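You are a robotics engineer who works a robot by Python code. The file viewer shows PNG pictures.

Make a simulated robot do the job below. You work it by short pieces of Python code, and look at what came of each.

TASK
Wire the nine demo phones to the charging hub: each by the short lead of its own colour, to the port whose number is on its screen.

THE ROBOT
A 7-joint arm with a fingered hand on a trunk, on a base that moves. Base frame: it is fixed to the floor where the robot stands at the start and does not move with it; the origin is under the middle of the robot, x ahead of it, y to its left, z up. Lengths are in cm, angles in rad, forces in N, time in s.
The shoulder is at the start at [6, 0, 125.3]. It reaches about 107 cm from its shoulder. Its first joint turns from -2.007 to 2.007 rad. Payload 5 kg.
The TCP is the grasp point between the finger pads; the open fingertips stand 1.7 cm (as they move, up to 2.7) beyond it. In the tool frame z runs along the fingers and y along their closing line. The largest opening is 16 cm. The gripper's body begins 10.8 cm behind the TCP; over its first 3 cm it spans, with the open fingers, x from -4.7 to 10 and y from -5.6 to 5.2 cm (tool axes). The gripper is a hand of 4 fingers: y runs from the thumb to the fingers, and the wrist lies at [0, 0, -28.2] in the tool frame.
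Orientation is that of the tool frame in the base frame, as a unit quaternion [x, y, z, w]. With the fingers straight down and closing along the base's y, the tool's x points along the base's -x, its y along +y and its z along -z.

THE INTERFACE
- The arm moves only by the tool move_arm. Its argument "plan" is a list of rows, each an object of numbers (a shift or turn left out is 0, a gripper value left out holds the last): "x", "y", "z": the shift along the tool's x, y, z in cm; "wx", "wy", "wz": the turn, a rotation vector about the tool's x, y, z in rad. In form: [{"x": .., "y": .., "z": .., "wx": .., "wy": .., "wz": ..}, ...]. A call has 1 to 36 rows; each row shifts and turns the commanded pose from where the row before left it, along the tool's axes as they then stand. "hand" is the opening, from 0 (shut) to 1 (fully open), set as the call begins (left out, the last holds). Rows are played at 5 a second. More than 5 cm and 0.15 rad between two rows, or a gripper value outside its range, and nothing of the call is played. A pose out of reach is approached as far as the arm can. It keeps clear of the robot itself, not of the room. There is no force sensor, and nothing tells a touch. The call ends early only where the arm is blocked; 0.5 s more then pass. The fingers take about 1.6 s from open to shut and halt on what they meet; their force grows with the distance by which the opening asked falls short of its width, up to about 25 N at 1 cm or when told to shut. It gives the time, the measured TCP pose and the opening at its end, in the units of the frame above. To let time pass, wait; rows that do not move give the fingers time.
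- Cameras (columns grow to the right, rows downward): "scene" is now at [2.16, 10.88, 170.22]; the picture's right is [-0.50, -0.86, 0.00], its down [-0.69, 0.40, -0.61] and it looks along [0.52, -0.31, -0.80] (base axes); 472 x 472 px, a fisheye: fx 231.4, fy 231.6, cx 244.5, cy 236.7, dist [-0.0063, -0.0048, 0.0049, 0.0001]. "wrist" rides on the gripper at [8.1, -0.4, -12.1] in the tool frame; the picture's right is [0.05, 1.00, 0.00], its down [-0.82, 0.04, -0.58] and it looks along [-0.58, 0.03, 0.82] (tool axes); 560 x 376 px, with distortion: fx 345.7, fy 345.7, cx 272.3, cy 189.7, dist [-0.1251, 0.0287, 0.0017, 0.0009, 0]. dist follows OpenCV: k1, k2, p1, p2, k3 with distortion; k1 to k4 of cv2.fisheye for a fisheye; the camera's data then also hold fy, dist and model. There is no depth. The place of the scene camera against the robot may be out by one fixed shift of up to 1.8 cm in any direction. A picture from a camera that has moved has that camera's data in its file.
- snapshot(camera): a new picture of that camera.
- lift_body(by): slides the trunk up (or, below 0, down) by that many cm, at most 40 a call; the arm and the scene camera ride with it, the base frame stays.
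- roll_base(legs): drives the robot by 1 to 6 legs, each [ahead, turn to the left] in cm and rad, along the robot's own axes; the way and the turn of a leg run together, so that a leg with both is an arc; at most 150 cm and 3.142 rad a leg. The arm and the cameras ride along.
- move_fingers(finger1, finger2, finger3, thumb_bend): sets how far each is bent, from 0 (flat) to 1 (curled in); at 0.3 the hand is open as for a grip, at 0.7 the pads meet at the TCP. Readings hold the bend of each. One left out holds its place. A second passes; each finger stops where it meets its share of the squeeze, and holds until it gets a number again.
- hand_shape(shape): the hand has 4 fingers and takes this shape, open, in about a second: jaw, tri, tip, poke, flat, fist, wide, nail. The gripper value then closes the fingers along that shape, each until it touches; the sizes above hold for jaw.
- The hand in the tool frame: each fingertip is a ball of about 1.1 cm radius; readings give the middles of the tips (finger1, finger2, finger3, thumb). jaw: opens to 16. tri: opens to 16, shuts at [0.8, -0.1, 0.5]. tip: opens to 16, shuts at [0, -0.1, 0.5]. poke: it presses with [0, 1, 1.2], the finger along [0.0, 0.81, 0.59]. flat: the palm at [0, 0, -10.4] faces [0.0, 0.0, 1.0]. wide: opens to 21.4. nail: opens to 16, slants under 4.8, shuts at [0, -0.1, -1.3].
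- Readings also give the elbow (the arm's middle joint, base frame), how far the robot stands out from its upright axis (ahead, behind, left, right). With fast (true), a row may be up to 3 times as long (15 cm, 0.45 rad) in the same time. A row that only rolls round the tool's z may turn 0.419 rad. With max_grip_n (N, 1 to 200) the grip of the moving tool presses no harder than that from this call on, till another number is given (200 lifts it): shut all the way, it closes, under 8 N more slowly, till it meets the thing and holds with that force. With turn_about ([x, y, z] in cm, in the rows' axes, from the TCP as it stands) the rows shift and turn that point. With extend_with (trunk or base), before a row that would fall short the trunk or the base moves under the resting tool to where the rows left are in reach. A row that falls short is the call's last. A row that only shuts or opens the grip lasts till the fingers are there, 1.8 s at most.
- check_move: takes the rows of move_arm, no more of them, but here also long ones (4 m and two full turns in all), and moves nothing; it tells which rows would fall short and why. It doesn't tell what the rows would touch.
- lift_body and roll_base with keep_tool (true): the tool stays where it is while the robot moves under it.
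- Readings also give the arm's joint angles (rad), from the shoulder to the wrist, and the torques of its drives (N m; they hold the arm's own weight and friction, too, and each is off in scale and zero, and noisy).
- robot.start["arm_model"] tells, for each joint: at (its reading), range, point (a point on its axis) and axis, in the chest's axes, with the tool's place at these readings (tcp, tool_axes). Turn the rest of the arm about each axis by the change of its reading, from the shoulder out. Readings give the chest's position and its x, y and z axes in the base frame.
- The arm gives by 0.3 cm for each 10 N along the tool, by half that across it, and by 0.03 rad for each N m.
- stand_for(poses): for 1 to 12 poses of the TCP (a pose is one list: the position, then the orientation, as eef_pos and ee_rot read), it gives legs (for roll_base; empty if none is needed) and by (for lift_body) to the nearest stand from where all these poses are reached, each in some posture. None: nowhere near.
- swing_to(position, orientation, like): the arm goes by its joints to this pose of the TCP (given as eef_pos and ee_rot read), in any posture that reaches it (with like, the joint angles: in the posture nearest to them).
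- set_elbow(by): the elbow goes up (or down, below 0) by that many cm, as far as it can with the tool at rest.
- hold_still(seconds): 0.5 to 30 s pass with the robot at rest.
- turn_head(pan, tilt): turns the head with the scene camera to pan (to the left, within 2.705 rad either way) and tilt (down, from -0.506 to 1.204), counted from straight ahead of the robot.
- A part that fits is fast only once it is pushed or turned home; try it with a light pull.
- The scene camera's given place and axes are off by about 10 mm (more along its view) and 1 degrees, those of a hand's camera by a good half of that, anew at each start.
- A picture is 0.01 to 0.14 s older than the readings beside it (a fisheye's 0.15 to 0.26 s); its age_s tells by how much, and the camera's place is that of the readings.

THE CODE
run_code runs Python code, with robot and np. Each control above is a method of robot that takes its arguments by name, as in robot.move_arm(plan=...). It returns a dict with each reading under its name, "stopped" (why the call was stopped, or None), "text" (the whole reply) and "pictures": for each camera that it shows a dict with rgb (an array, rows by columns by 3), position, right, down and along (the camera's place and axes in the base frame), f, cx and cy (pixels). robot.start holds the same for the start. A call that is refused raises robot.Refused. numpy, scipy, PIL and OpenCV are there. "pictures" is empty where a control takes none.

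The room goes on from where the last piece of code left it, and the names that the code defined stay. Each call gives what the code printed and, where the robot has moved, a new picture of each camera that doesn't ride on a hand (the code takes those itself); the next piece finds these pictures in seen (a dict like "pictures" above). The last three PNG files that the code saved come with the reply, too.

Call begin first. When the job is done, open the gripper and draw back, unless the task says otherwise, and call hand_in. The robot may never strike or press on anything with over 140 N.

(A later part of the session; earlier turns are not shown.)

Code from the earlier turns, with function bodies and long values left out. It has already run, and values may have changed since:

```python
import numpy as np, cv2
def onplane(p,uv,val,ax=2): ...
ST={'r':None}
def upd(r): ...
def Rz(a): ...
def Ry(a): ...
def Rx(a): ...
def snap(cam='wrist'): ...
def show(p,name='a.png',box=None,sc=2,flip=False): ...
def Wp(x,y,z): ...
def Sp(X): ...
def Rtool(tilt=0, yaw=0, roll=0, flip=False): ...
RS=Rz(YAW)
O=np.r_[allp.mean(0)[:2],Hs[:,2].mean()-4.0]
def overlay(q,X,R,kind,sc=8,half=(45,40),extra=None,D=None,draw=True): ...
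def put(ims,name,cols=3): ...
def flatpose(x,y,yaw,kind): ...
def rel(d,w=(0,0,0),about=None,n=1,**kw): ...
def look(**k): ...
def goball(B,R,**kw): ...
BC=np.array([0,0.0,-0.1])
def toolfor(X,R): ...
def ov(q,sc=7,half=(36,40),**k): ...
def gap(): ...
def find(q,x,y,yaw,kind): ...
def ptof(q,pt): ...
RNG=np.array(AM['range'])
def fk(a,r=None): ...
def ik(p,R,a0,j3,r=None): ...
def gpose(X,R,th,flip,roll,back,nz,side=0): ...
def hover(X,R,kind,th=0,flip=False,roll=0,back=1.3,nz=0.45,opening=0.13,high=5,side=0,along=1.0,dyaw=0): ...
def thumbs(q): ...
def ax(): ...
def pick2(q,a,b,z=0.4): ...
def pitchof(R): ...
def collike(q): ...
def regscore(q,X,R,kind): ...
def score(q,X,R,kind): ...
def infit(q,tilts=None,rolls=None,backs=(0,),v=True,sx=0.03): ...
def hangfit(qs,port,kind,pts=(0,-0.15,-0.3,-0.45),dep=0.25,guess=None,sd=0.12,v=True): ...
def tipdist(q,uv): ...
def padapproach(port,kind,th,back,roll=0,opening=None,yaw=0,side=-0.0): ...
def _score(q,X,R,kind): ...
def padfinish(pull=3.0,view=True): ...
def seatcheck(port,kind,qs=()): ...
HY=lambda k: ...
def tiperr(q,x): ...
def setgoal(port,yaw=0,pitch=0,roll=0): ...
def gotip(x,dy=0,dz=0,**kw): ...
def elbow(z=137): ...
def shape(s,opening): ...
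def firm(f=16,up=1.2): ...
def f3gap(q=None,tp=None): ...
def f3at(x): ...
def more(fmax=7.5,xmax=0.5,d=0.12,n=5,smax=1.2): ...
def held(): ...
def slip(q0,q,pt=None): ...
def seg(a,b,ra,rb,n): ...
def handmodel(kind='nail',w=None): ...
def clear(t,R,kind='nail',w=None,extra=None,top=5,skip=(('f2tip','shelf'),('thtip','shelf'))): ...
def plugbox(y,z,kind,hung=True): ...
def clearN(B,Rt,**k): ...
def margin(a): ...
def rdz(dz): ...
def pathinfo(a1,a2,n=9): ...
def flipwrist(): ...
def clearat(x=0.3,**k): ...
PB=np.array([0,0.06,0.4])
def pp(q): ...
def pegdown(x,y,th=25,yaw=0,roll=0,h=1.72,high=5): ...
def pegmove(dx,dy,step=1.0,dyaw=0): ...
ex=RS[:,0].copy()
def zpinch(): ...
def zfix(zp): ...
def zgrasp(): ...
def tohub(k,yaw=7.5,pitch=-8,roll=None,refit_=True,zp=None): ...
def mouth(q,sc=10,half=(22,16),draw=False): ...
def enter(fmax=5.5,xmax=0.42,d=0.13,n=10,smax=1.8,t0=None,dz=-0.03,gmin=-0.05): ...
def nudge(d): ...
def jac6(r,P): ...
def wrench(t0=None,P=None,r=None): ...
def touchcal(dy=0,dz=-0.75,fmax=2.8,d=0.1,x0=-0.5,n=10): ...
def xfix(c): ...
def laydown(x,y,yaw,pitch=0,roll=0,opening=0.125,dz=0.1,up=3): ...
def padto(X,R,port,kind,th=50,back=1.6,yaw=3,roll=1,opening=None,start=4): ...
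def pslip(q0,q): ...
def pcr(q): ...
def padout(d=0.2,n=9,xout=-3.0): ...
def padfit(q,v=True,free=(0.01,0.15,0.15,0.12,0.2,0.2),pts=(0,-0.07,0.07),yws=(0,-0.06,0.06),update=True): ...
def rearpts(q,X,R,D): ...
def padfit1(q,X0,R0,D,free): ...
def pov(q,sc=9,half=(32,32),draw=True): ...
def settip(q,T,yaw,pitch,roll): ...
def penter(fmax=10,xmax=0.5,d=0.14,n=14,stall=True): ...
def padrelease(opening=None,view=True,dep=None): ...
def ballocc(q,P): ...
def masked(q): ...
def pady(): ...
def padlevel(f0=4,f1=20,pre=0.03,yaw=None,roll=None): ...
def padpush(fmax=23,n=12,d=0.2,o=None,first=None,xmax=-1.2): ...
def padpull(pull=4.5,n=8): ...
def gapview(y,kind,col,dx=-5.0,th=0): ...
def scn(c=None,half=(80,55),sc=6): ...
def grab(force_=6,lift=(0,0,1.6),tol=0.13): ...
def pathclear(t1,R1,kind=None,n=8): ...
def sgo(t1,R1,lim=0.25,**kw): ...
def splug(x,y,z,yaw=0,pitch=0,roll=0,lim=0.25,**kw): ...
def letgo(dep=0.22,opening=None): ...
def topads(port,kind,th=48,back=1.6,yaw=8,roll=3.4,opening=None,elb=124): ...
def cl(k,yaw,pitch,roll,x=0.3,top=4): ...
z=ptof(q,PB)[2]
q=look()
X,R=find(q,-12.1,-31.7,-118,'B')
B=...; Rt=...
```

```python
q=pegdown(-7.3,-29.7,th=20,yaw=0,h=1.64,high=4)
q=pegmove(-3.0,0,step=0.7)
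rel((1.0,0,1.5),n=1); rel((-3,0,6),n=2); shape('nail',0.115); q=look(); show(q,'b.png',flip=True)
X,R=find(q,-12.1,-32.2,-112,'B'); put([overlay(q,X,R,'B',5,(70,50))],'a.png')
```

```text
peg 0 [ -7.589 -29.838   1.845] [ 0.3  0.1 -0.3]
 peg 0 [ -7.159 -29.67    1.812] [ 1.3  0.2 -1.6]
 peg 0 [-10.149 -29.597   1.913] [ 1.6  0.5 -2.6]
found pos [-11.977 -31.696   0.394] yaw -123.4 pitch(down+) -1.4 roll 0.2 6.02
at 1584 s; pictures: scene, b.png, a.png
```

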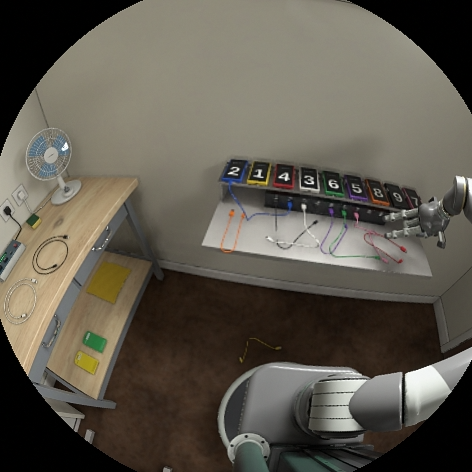

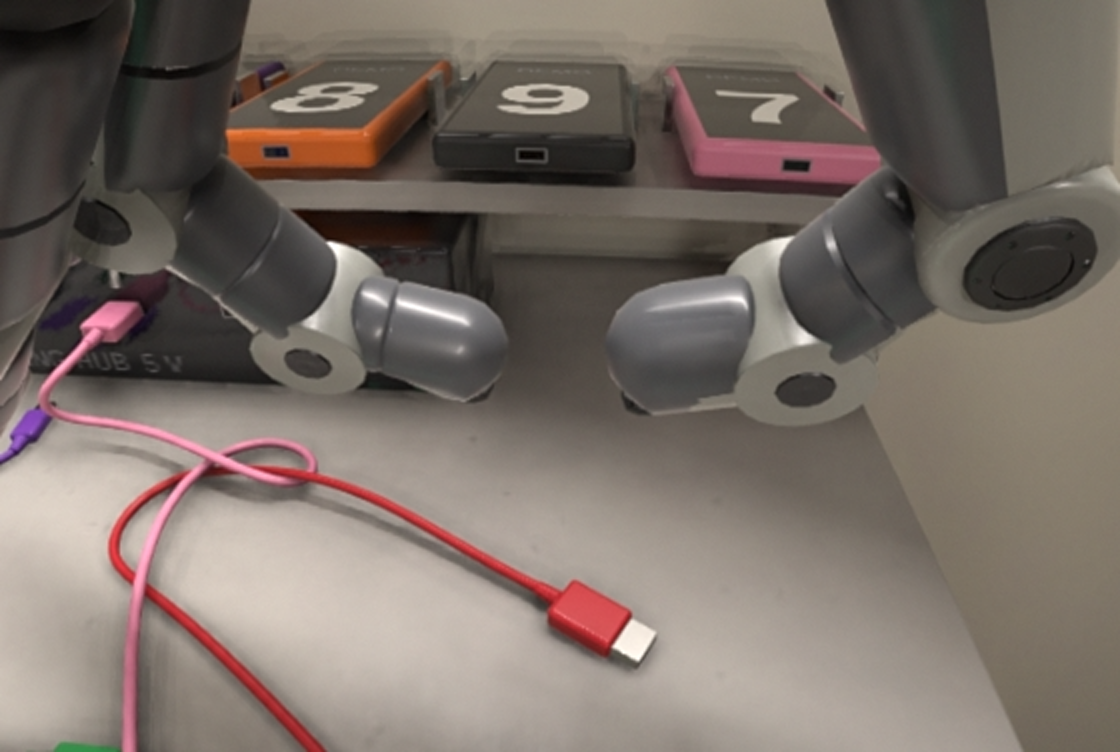

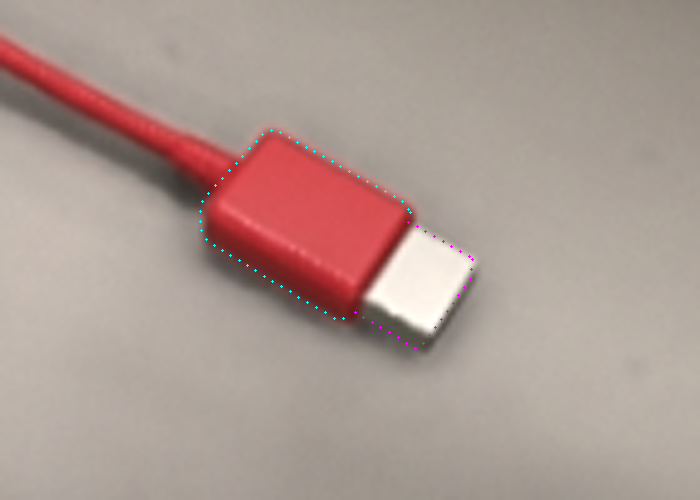

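```python
ST['G']=dict(kind='B',dyaw=3); B,Rt=gpose(X,R,13,False,1.2,1.65,0.52)
cs=[clearN(B+[0,0,h],Rt,top=1,skip=[(a,'shelf') for a in('f1','f2','f3','th','f2tip','thtip')])[0] for h in(0,1.5,2.6)]; print(cs)
assert min(c[0] for c in cs)>0.7
Bo=B-ex*5
goball(Bo+[0,0,9],Rtool(np.radians(13),np.radians(-30),0))
sgo(Bo+[0,0,6]-Rt@BC,Rt); sgo(Bo+[0,0,2.6]-Rt@BC,Rt); sgo(B+[0,0,2.6]-Rt@BC,Rt,step=2)
X,R=hover(X,R,'B',th=13,roll=1.2,back=1.65,nz=0.52,opening=0.115,high=2.6,dyaw=3)
B,Rt=gpose(X,R,13,False,1.2,1.65,0.52); print(clearN(B,Rt))
```

```text
[(0.9, 'palm', 'phones'), (0.92, 'palm', 'phones'), (0.73, 'f1', 'upper')]
goto err [ 0.35 -0.01 -0.21] 0.008
far  pos [-12.158 -31.984   0.346] yaw -119.2 pitch(down+) 5.1 roll 0.2 6.56
near pos [-12.023 -31.859   0.325] yaw -119.4 pitch(down+) 5.0 roll 0.2 6.39
hover lm 0 N [-11.234 -30.379   1.359] tq [-25.88, 7.51, -9.13, -0.24, -0.13, -0.15] f2 [2.04, -1.19] th [-2.21, -1.4] idle [11.93, -1.05] [12.39, -1.5] w 1.93
[(0.37, 'f1', 'shelf'), (1.09, 'th', 'shelf'), (1.32, 'f2', 'shelf'), (1.62, 'palm', 'phones'), (1.72, 'f3', 'shelf')]
at 1592 s; pictures: scene, a.png, b.png
```

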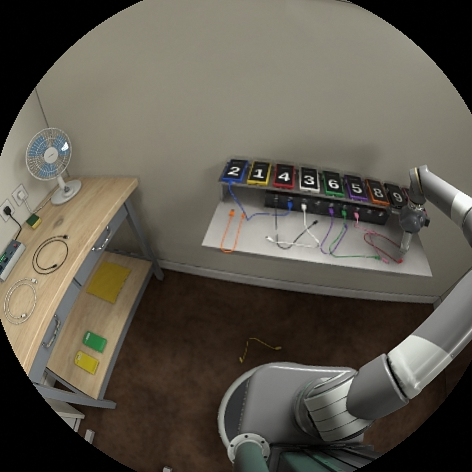

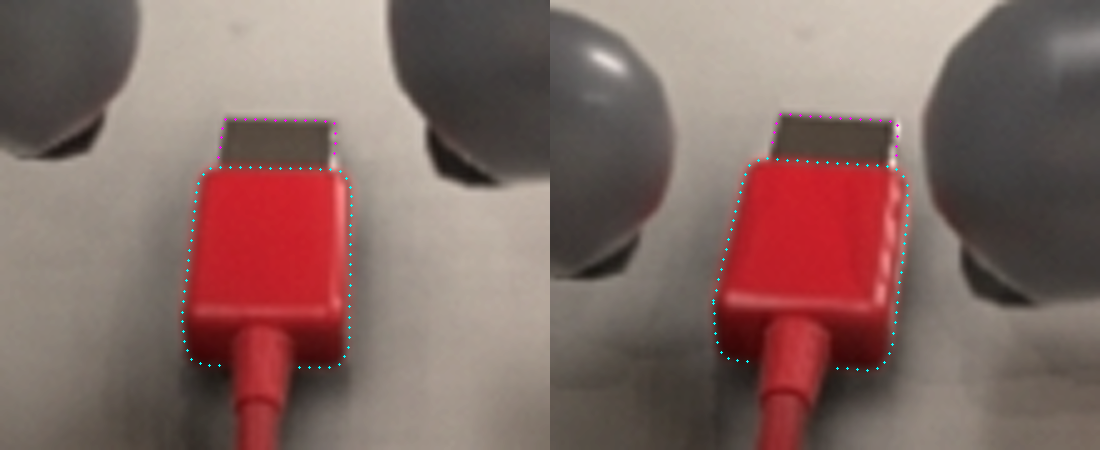

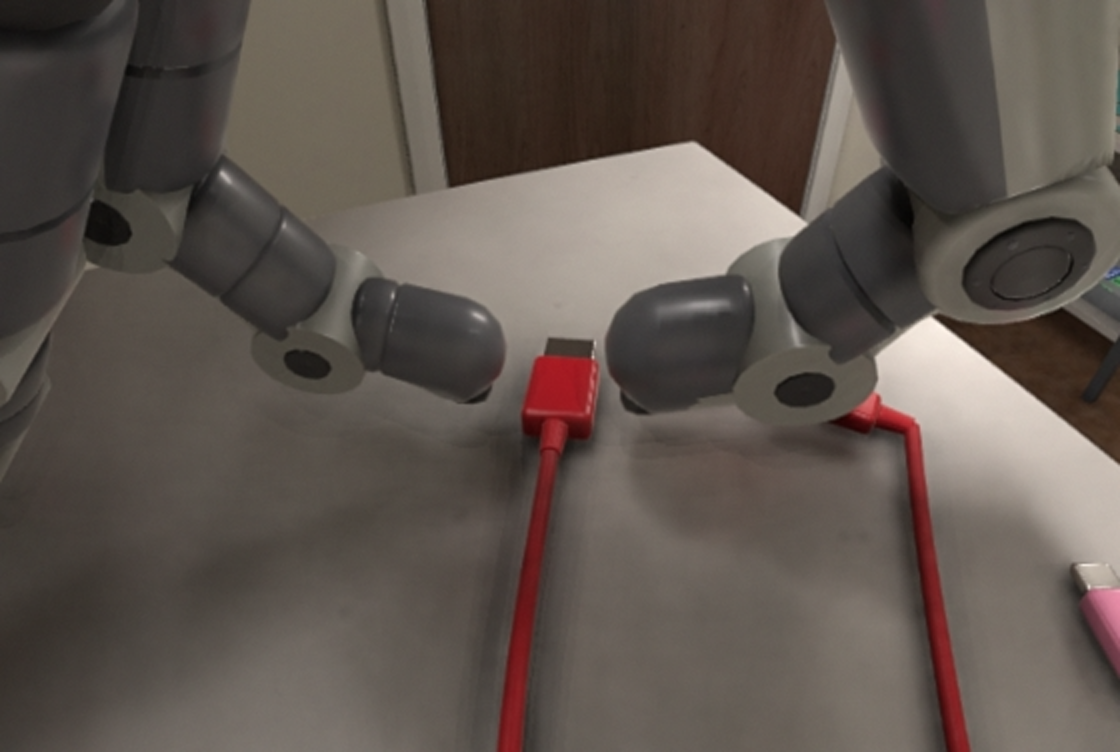

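```python
ST['G']['dyaw']=1.0
upd(robot.hold_still(seconds=0.5)); print(ST['r']['fingertips'],ST['r']['bend'])
if ST['r']['fingertips'][0][1]<12.15: ST['G']['roll']=2.6
q=look()
grab(6,lift=(0,0,1.2))
if held():
    rel((-1.5,-0.8,1.4),n=2); q=firm(18,up=0); print('zp',zpinch(),'zgrasp',zgrasp()); put([ov(q),ov(q,draw=False)],'a.png'); show(q,'b.png',flip=True)
```

```text
[[3.03, 11.93, -1.05], [0.01, 2.04, -1.19], [-2.95, 12.39, -1.5], [0.04, -2.21, -1.4]] [0.05, 0.71, 0.01, 0.56]
down lm 0 N [-11.118 -30.468   0.685] err(plug axes) [ 0.12 -0.07 -0.16] F [0.2 0.3 0. ]
down lm 0 N [-11.392 -30.596   0.582] err(plug axes) [ 0.04  0.05 -0.06] F [-0.   0.   0.2]
width 0.64 0.63 held True
  guess in tool [-1.59  -0.115  0.526] tilt 17.1 yaw 0.0 roll -2.0
  infit in tool [-1.584 -0.106  0.544] tilt 13.5 yaw -0.7 roll -4.1 7.06 reg 0.97
  gap 0.75 pos [-13.762 -32.835   2.786] yaw -119.2 pitch(down+) 0.5 roll -1.2
zp 0.1646241722311858 zgrasp 0.08924604253867446
at 1601 s; pictures: scene, c.png, a.png, b.png
```

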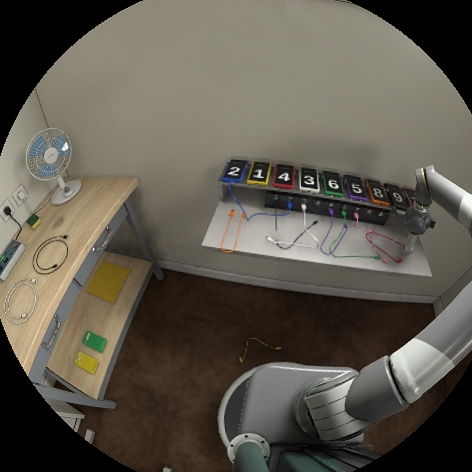

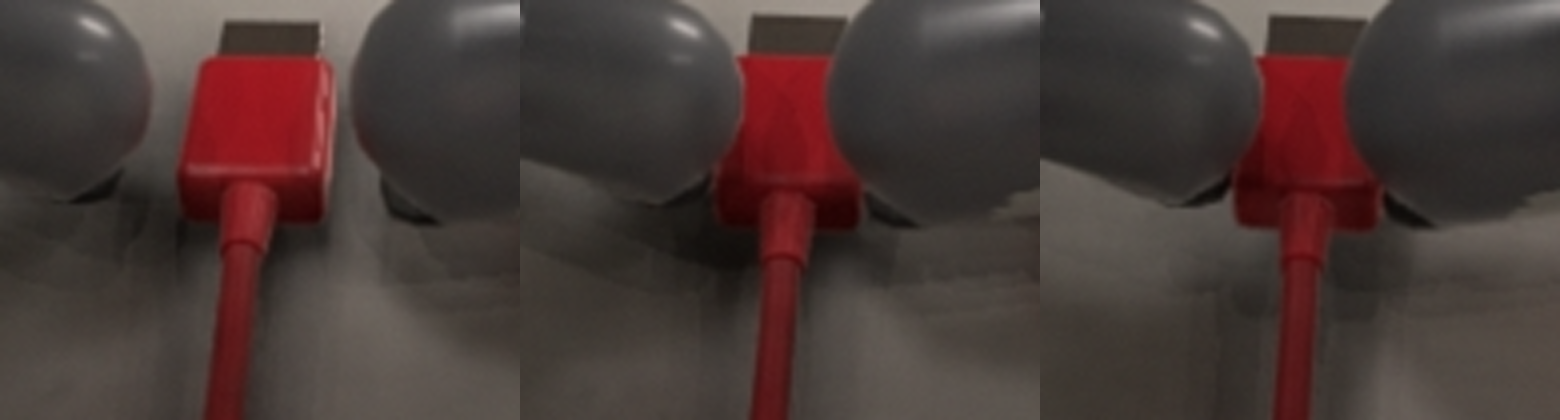

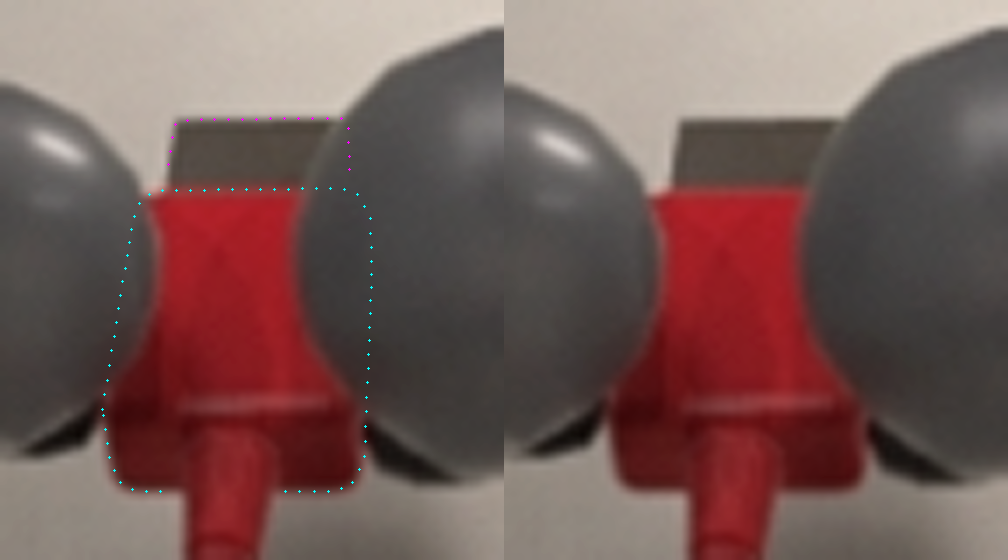

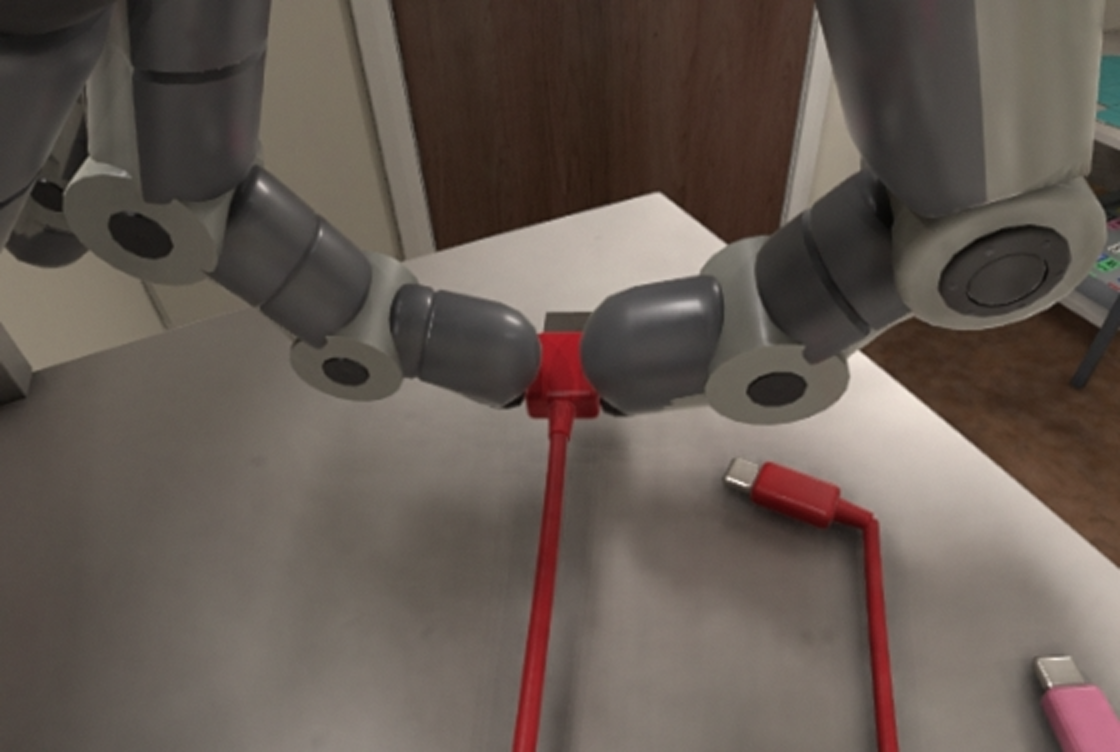

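```python
o=[]
def mid(q): return np.ascontiguousarray(q['rgb'][::-1,::-1])
for P,yw in(((-16,-41,5),-105),((-16,-49,7),-100)):
    splug(*P,yw,0,0,step=2.5); o.append(scn(Wp(-10,-28,3),(55,40),6)); q=look(); infit(q,tilts=(0,),rolls=(0,)); print(ST['r']['joint angles'])
put(o,'a.png'); show(q,'b.png',flip=True)
```

```text
infit in tool [-1.58  -0.113  0.551] tilt 12.3 yaw -0.7 roll -3.7 4.51 reg 0.94
[1.281, 0.78, 1.075, 1.464, -1.393, 1.525, -0.255]
  infit in tool [-1.577 -0.087  0.565] tilt 13.6 yaw -0.2 roll -4.4 4.38 reg 0.97
[1.281, 0.855, 1.028, 1.23, -1.391, 1.581, -0.557]
at 1604 s; pictures: scene, a.png, b.png
```

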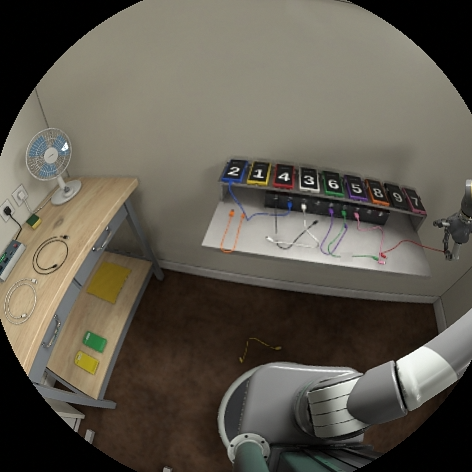

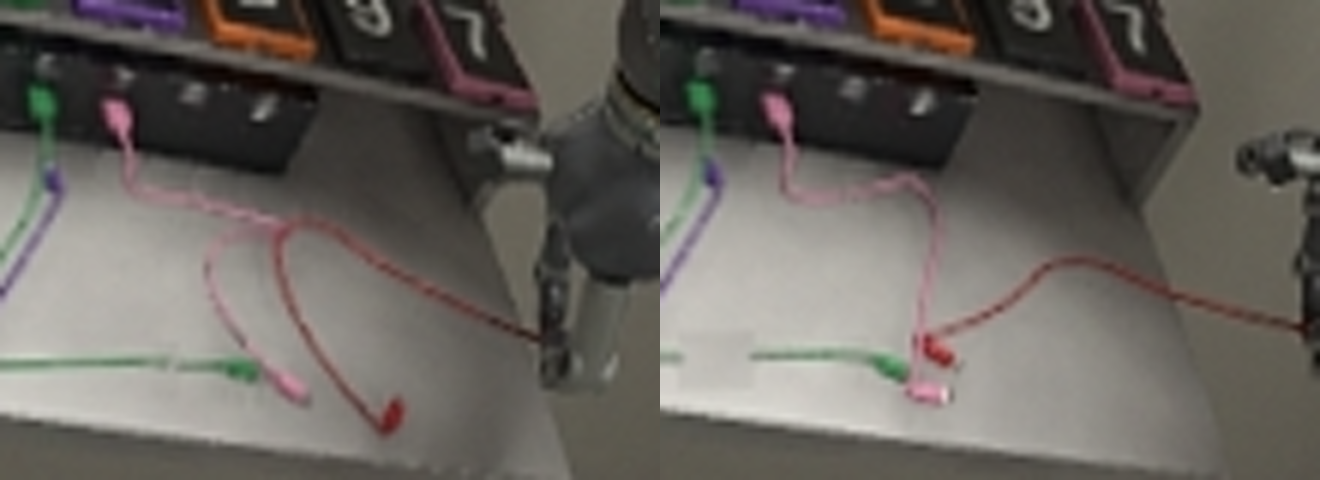

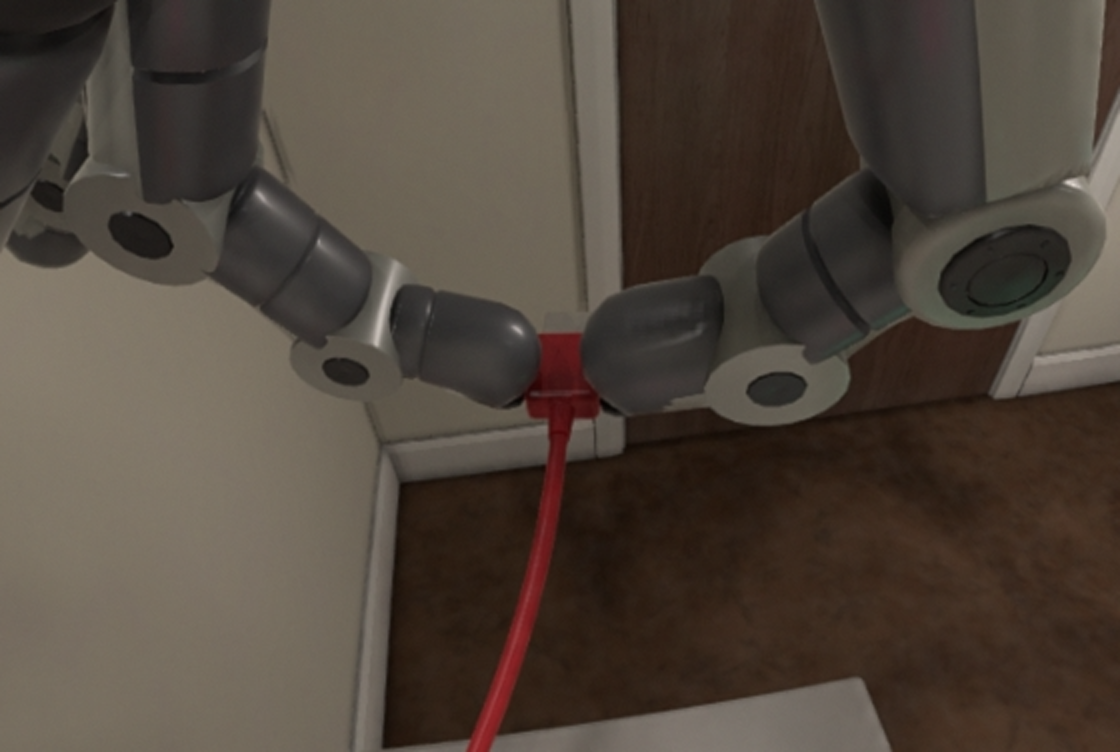

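```python
o=[]
splug(-14,-52,16,-90,0,0,step=2.5); o.append(scn(Wp(-10,-28,3),(55,40),6))
splug(-13,-50,26,-60,0,0,step=2.5); o.append(scn(Wp(-10,-28,3),(55,40),6)); q=look(); infit(q,tilts=(0,-4),rolls=(0,)); print(ST['r']['joint angles'])
put(o,'a.png'); show(q,'b.png',flip=True)
for a in [(6,-9,-2),(6,-7,-2),(6,-5,-2),(6.5,-4,-2),(6.5,-3,-2)]: print(a,cl(4,*a))
```

```text
infit in tool [-1.599 -0.119  0.569] tilt 13.1 yaw -1.5 roll -5.3 5.24 reg 0.97
[1.121, 0.808, 1.002, 0.674, -1.405, 1.997, -1.702]
(6, -9, -2) [(-0.14, 'th', 'H5'), (-0.14, 'thtip', 'H5'), (0.11, 'th', 'H5r'), (0.11, 'thtip', 'H5r')]
(6, -7, -2) [(-0.03, 'th', 'H5'), (-0.03, 'thtip', 'H5'), (0.21, 'th', 'H5r'), (0.21, 'thtip', 'H5r')]
(6, -5, -2) [(0.08, 'th', 'H5'), (0.08, 'thtip', 'H5'), (0.32, 'th', 'H5r'), (0.32, 'thtip', 'H5r')]
(6.5, -4, -2) [(0.13, 'th', 'H5'), (0.13, 'thtip', 'H5'), (0.36, 'th', 'H5r'), (0.36, 'thtip', 'H5r')]
(6.5, -3, -2) [(0.18, 'th', 'H5'), (0.18, 'thtip', 'H5'), (0.41, 'th', 'H5r'), (0.41, 'thtip', 'H5r')]
at 1607 s; pictures: scene, a.png, b.png
```

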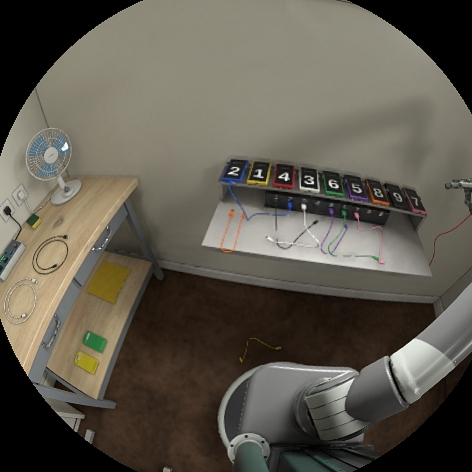

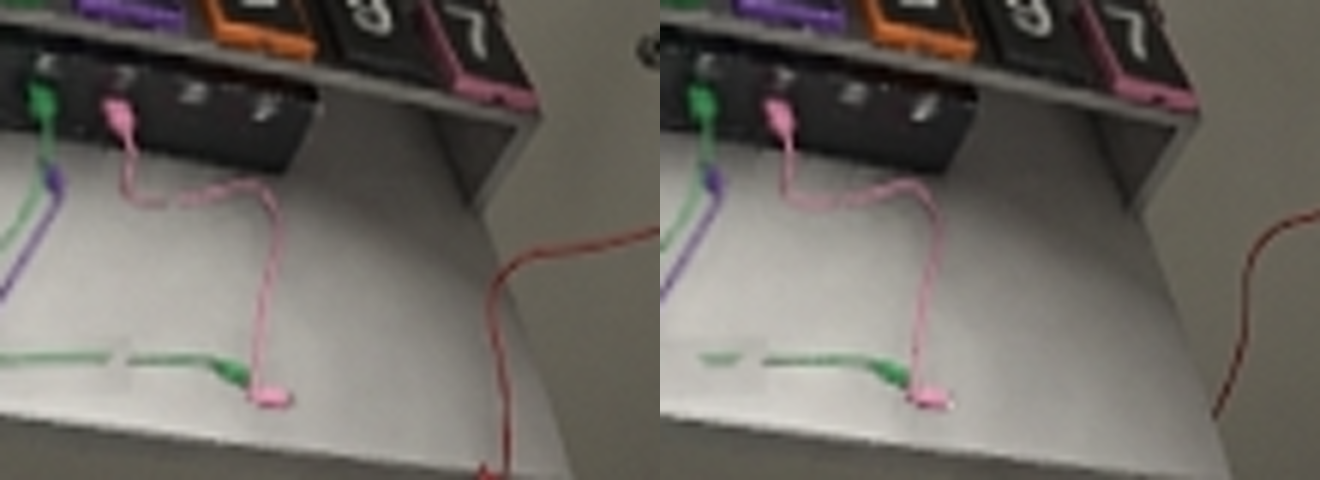

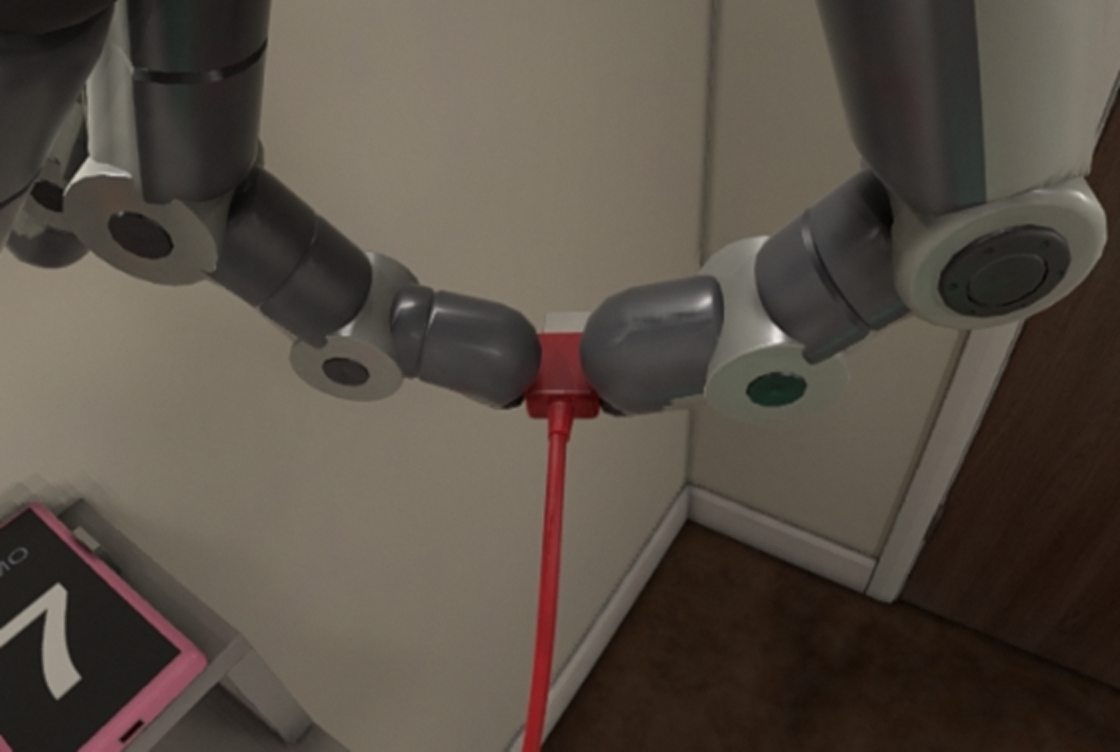

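```python
def reach(t,R,j3s=(0.6,0.9,1.2,1.5)):
    a0=np.array(ST['r']['joint angles']); best=None
    for j in j3s:
        a,e=ik(t,R,a0,j)
        if e<1e-3 and (best is None or margin(a)>best[0]): best=(round(margin(a),2),a.round(2))
    return best
def pr(x,y,z,yaw=0,pitch=0,roll=0): return toolfor(Wp(x,y,z),RS@Rz(np.radians(yaw))@Ry(np.radians(pitch))@Rx(np.radians(roll)))
print(RNG.T)
for a in [(-18,-50,32,-35,-25),(-18,-49,46,-15,-38),(-10,-30,46,0,-38),(-5,-12,46,0,-38),(-5,-12,36,0,-30),(-12,-8,28,0,-22)]: print(a,reach(*pr(*a)))
```

```text
[[-1.955 -0.314 -2.566  0.035 -2.862 -2.862 -3.002]
 [ 1.955  2.705  2.566  2.566  2.862  2.862  3.002]]
(-18, -50, 32, -35, -25) (0.53, array([ 1.43,  0.28,  0.6 ,  1.34, -0.18,  1.11, -2.21]))
(-18, -49, 46, -15, -38) (0.3, array([ 1.65,  0.41,  0.9 ,  1.  , -0.13,  1.4 , -2.66]))
(-10, -30, 46, 0, -38) (0.24, array([ 1.55,  0.2 ,  0.9 ,  1.24,  0.12,  1.36, -2.76]))
(-5, -12, 46, 0, -38) (0.27, array([ 1.05, -0.04,  0.6 ,  1.44,  0.22,  1.15, -2.48]))
(-5, -12, 36, 0, -30) (0.31, array([ 1.  , -0.01,  0.6 ,  1.59,  0.16,  1.08, -2.44]))
(-12, -8, 28, 0, -22) (0.14, array([ 1.03, -0.18,  0.6 ,  1.86,  0.22,  1.1 , -2.5 ]))
at 1607 s; pictures: none, as the robot has not moved
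```

```python
o=[]
splug(-16,-52,33,-40,-22,0,step=2.5); print(ST['r']['joint angles'])
splug(-16,-51,47,-20,-36,0,step=2.5); print(ST['r']['joint angles']); upd(robot.hold_still(seconds=1)); o.append(scn(Wp(-12,-35,18),(70,70),4))
q=look(); infit(q,tilts=(0,-4),rolls=(0,))
splug(-10,-30,47,0,-38,0,step=2.0); print(ST['r']['joint angles']); upd(robot.hold_still(seconds=1)); o.append(scn(Wp(-12,-25,18),(70,70),4))
splug(-5,-12,46,0,-38,0,step=2.0); print(ST['r']['joint angles']); upd(robot.hold_still(seconds=2)); o.append(scn(Wp(-10,-12,18),(70,70),4))
q=look(); infit(q,tilts=(0,-4),rolls=(0,)); put(o,'a.png'); show(q,'b.png',flip=True)
```

```text
goto err [ 0.21 -0.4   0.01] 0.007
[1.66, 0.688, 1.422, 1.136, -1.148, 1.408, -1.77]
[1.644, 0.737, 1.59, 0.822, -1.056, 1.546, -2.278]
  infit in tool [-1.604 -0.089  0.551] tilt 12.4 yaw -0.4 roll -5.4 2.93 reg 0.81
goto err [-0.33  0.22 -0.26] 0.006
[1.758, 0.709, 1.869, 1.211, -0.915, 1.405, -2.178]
[1.689, 0.529, 1.929, 1.41, -0.853, 1.185, -1.798]
  infit in tool [-1.626 -0.097  0.582] tilt 11.5 yaw -0.7 roll -7.4 3.87 reg 0.82
at 1623 s; pictures: scene, a.png, b.png
```

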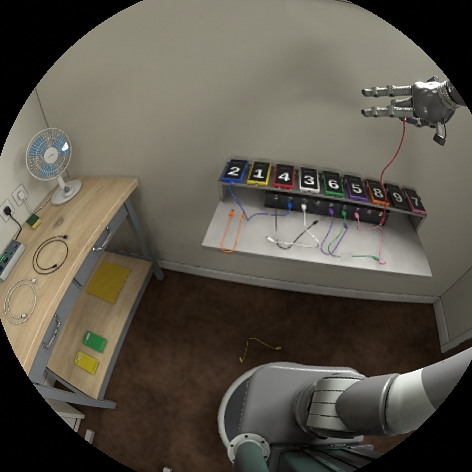

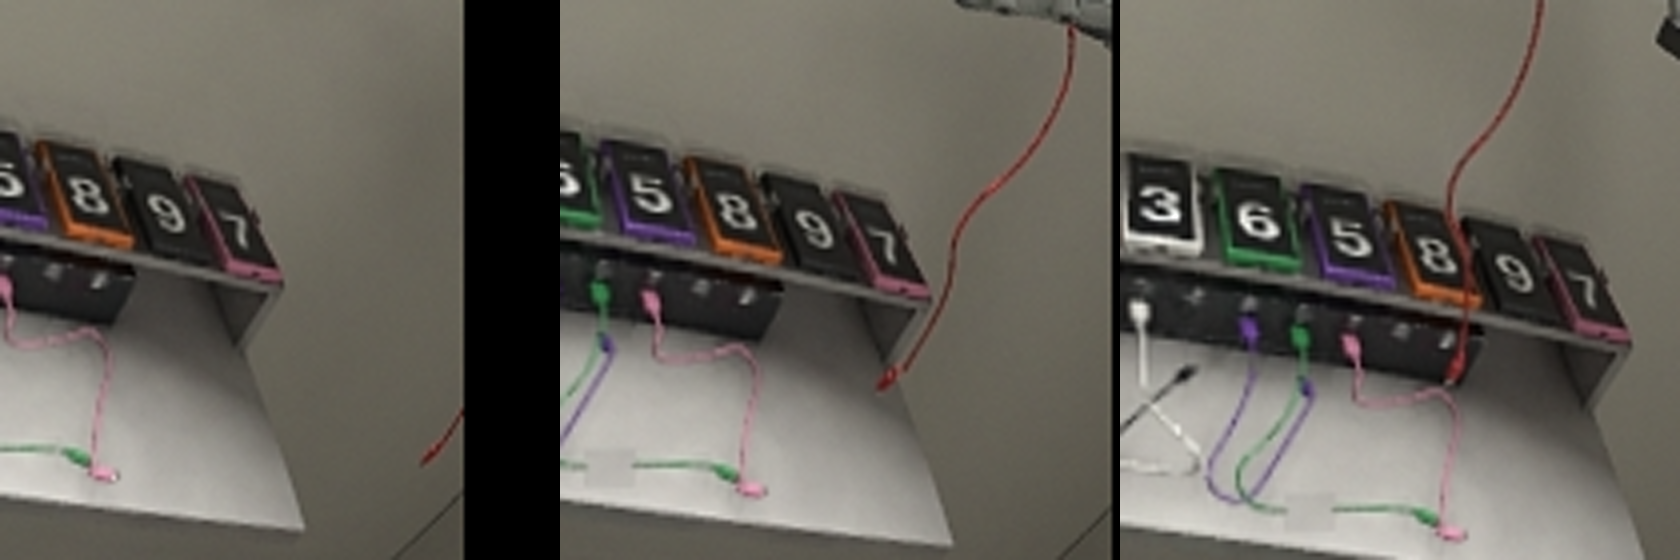

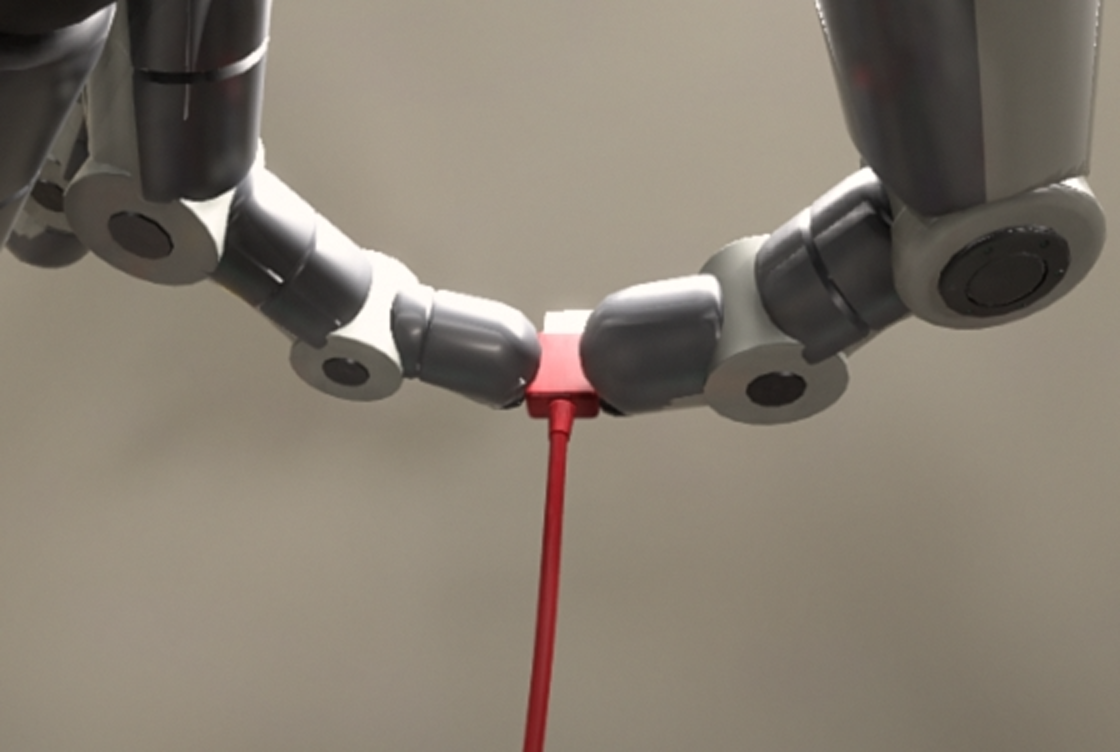

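```python
p=snap('scene')
for z in (4,6,8,10,12): print(z,Sp(onplane(p,(383,221),O[2]+z)[0]))
o=[]
splug(-4,-10,41,0,-36,0,step=1.5); upd(robot.hold_still(seconds=1)); o.append(scn(Wp(-10,-10,3),(45,40),6))
splug(-4,-10,38,0,-35,0,step=1.5); o.append(scn(Wp(-10,-10,3),(45,40),6))
put(o,'a.png')
```

```text
4 [ -3.156 -25.378   4.   ]
6 [ -5.516 -23.795   6.   ]
8 [ -7.876 -22.212   8.   ]
10 [-10.236 -20.629  10.   ]
12 [-12.596 -19.046  12.   ]
at 1627 s; pictures: scene, a.png
```

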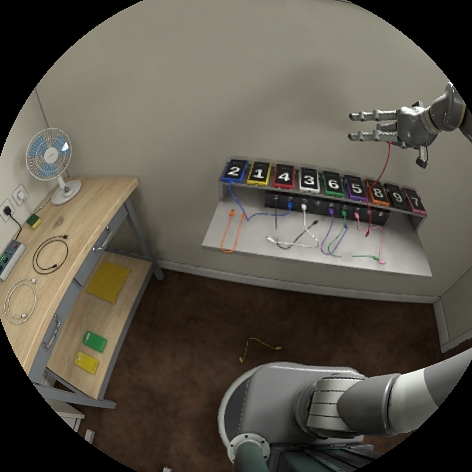

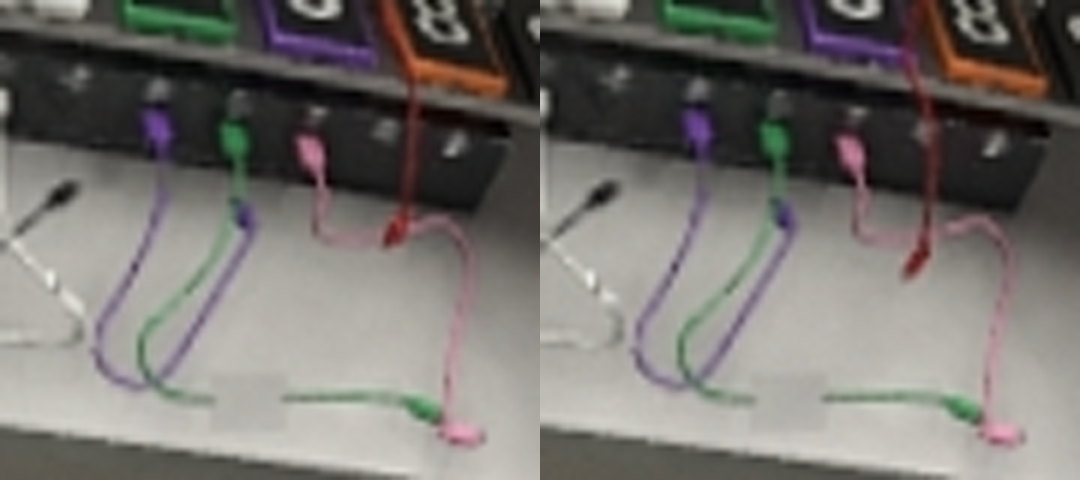

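```python
o=[]
for a in [(-4,-9.5,35.5,0,-33),(-8,-8,32,0,-28),(-11,-5,26,0,-20)]:
    splug(*a,step=1.5); o.append(scn(Wp(-10,-7,3),(45,40),6))
put(o,'a.png'); print(ST['r']['joint angles'])
```

```text
[1.777, 0.541, 1.96, 1.843, -0.826, 1.124, -1.606]
at 1633 s; pictures: scene, a.png
```

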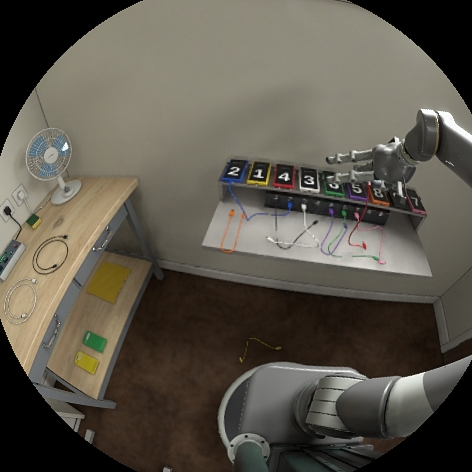

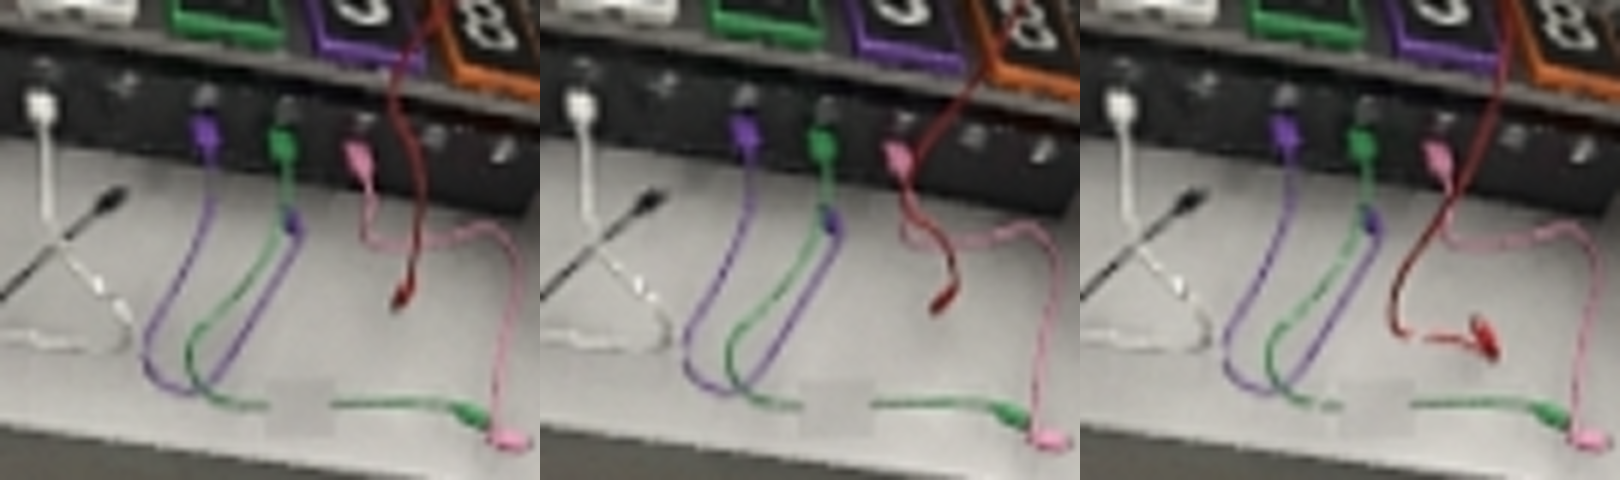

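```python
o=[]
for a in [(-11,0,18,0,-12),(-8,4,10,3,-6),(-6,5.2,6.5,5,-4)]:
    splug(*a,step=2); o.append(scn(Wp(-10,-3,3),(45,40),6))
put(o,'a.png'); elbow(124); print(ST['r']['joint angles'],ST['r']['elbow'])
q=look(); infit(q,tilts=(0,3),rolls=(0,4)); print(zpinch(),gap()); put([ov(q),ov(q,draw=False)],'c.png'); show(q,'b.png',flip=True)
for a in [(6,-7,-2),(6,-5,-2),(6.5,-3,-2)]: print(a,cl(4,*a))
```

```text
[1.037, 0.841, 1.496, 1.803, -1.258, 1.248, -1.304] [31.95, -33.76, 124.04]
  infit in tool [-1.626 -0.094  0.58 ] tilt 12.7 yaw -0.5 roll -4.4 7.38 reg 0.97
0.21436958649690002 0.61
(6, -7, -2) [(0.05, 'th', 'H5'), (0.05, 'thtip', 'H5'), (0.29, 'th', 'H5r'), (0.29, 'thtip', 'H5r')]
(6, -5, -2) [(0.16, 'th', 'H5'), (0.16, 'thtip', 'H5'), (0.31, 'f3', 'hub'), (0.4, 'th', 'H5r')]
(6.5, -3, -2) [(0.26, 'th', 'H5'), (0.26, 'thtip', 'H5'), (0.32, 'f3', 'hub'), (0.49, 'th', 'H5r')]
at 1639 s; pictures: scene, a.png, c.png, b.png
```

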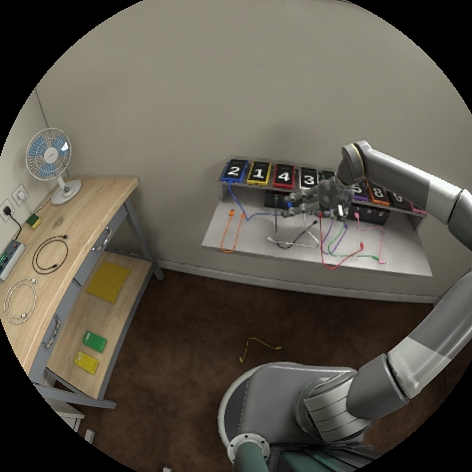

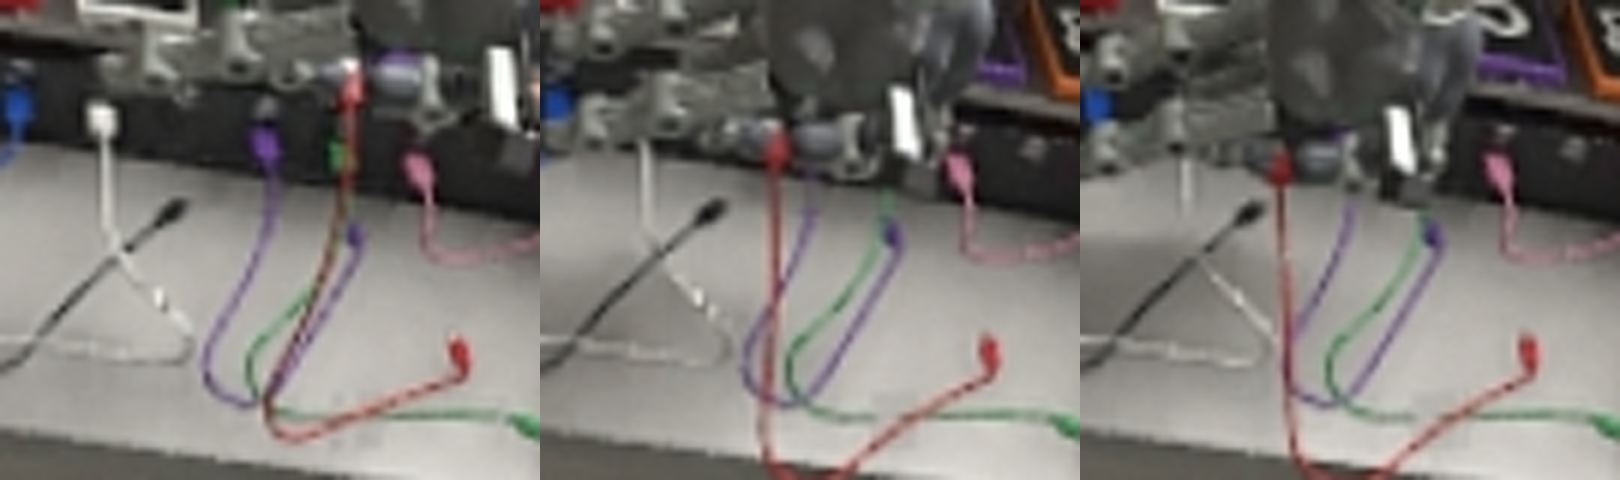

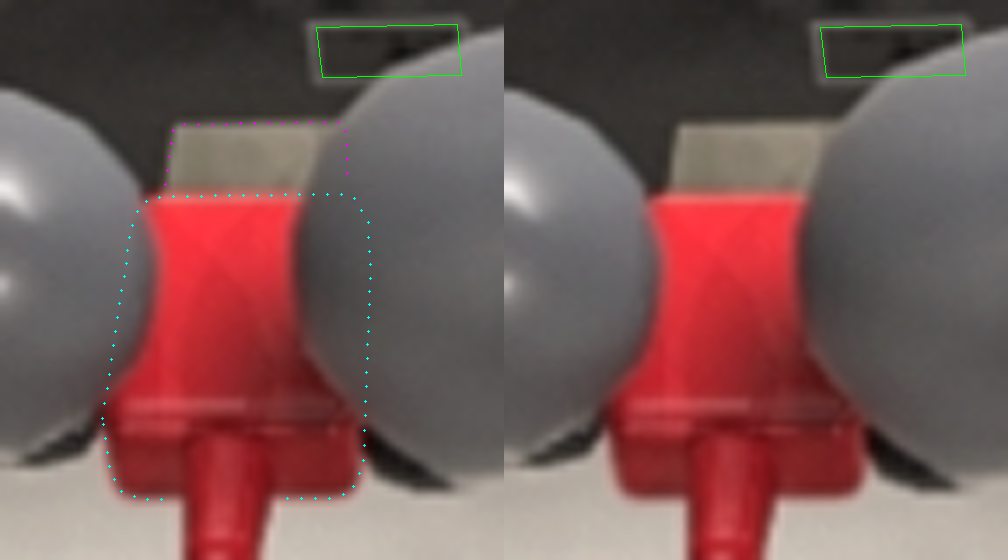

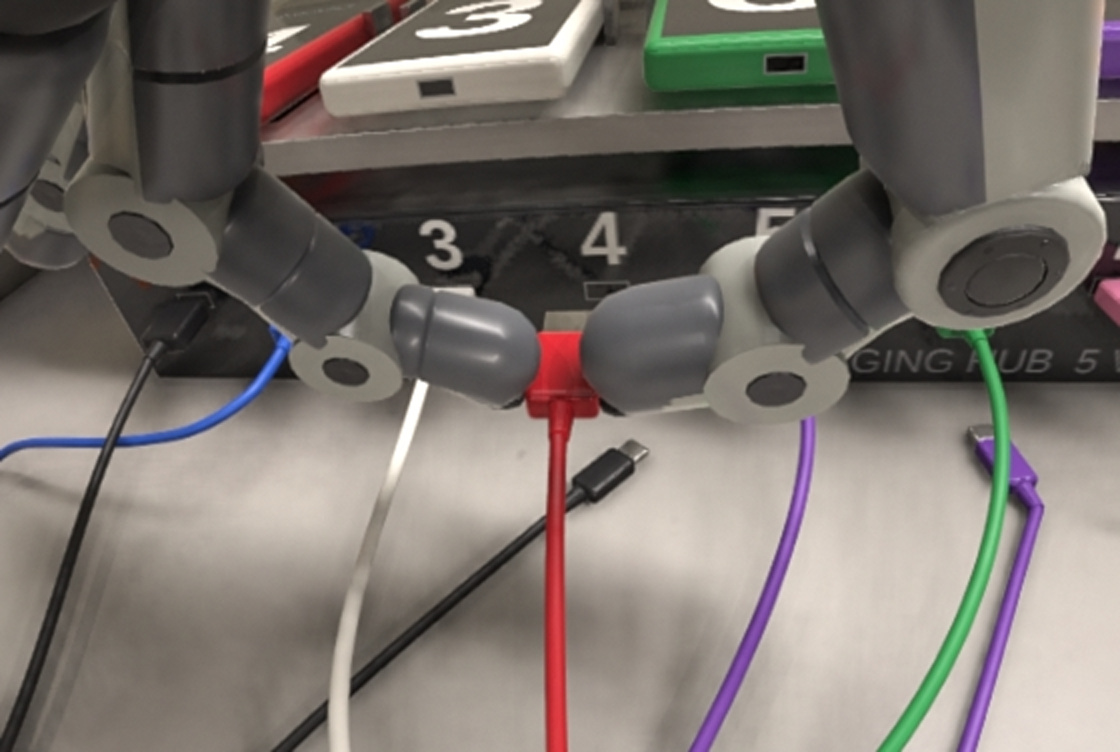

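```python
setgoal((HY(4),4.0),6.3,-4.5,-1.8); print(clearat(0.3))
gotip(-2.5,dz=1.0); q=look(); infit(q,tilts=(0,),rolls=(0,)); print(zpinch())
c=touchcal(dy=0,dz=0.75,fmax=2.8); print(c)
```

```text
[(0.18, 'th', 'H5'), (0.18, 'thtip', 'H5'), (0.35, 'f3', 'hub'), (0.43, 'th', 'H5r'), (0.43, 'thtip', 'H5r')]
  infit in tool [-1.626 -0.089  0.577] tilt 12.4 yaw -0.4 roll -4.5 7.2 reg 0.97
0.21922936743423255
 touch lm 6 tip [-0.329  5.293  5.023] corner -0.254 F [-0.1  0.   0.2] f3 1.07
 touch lm 7 tip [-0.192  5.301  4.98 ] corner -0.117 F [-0.2 -0.1  0.3] f3 0.94
 touch lm 7 tip [-0.161  5.205  4.951] corner -0.086 F [ 0.  -0.2  0.6] f3 0.9
 touch lm 7 tip [0.046 5.239 4.952] corner 0.121 F [-0.3 -0.2  0.4] f3 0.71
 touch lm 7 tip [0.084 5.252 4.942] corner 0.158 F [1.4 0.2 0.7] f3 0.67
 touch lm 7 tip [0.087 5.249 4.954] corner 0.161 F [3.2 0.5 0.2] f3 0.67
0.16119180759960602
at 1644 s; pictures: scene
```

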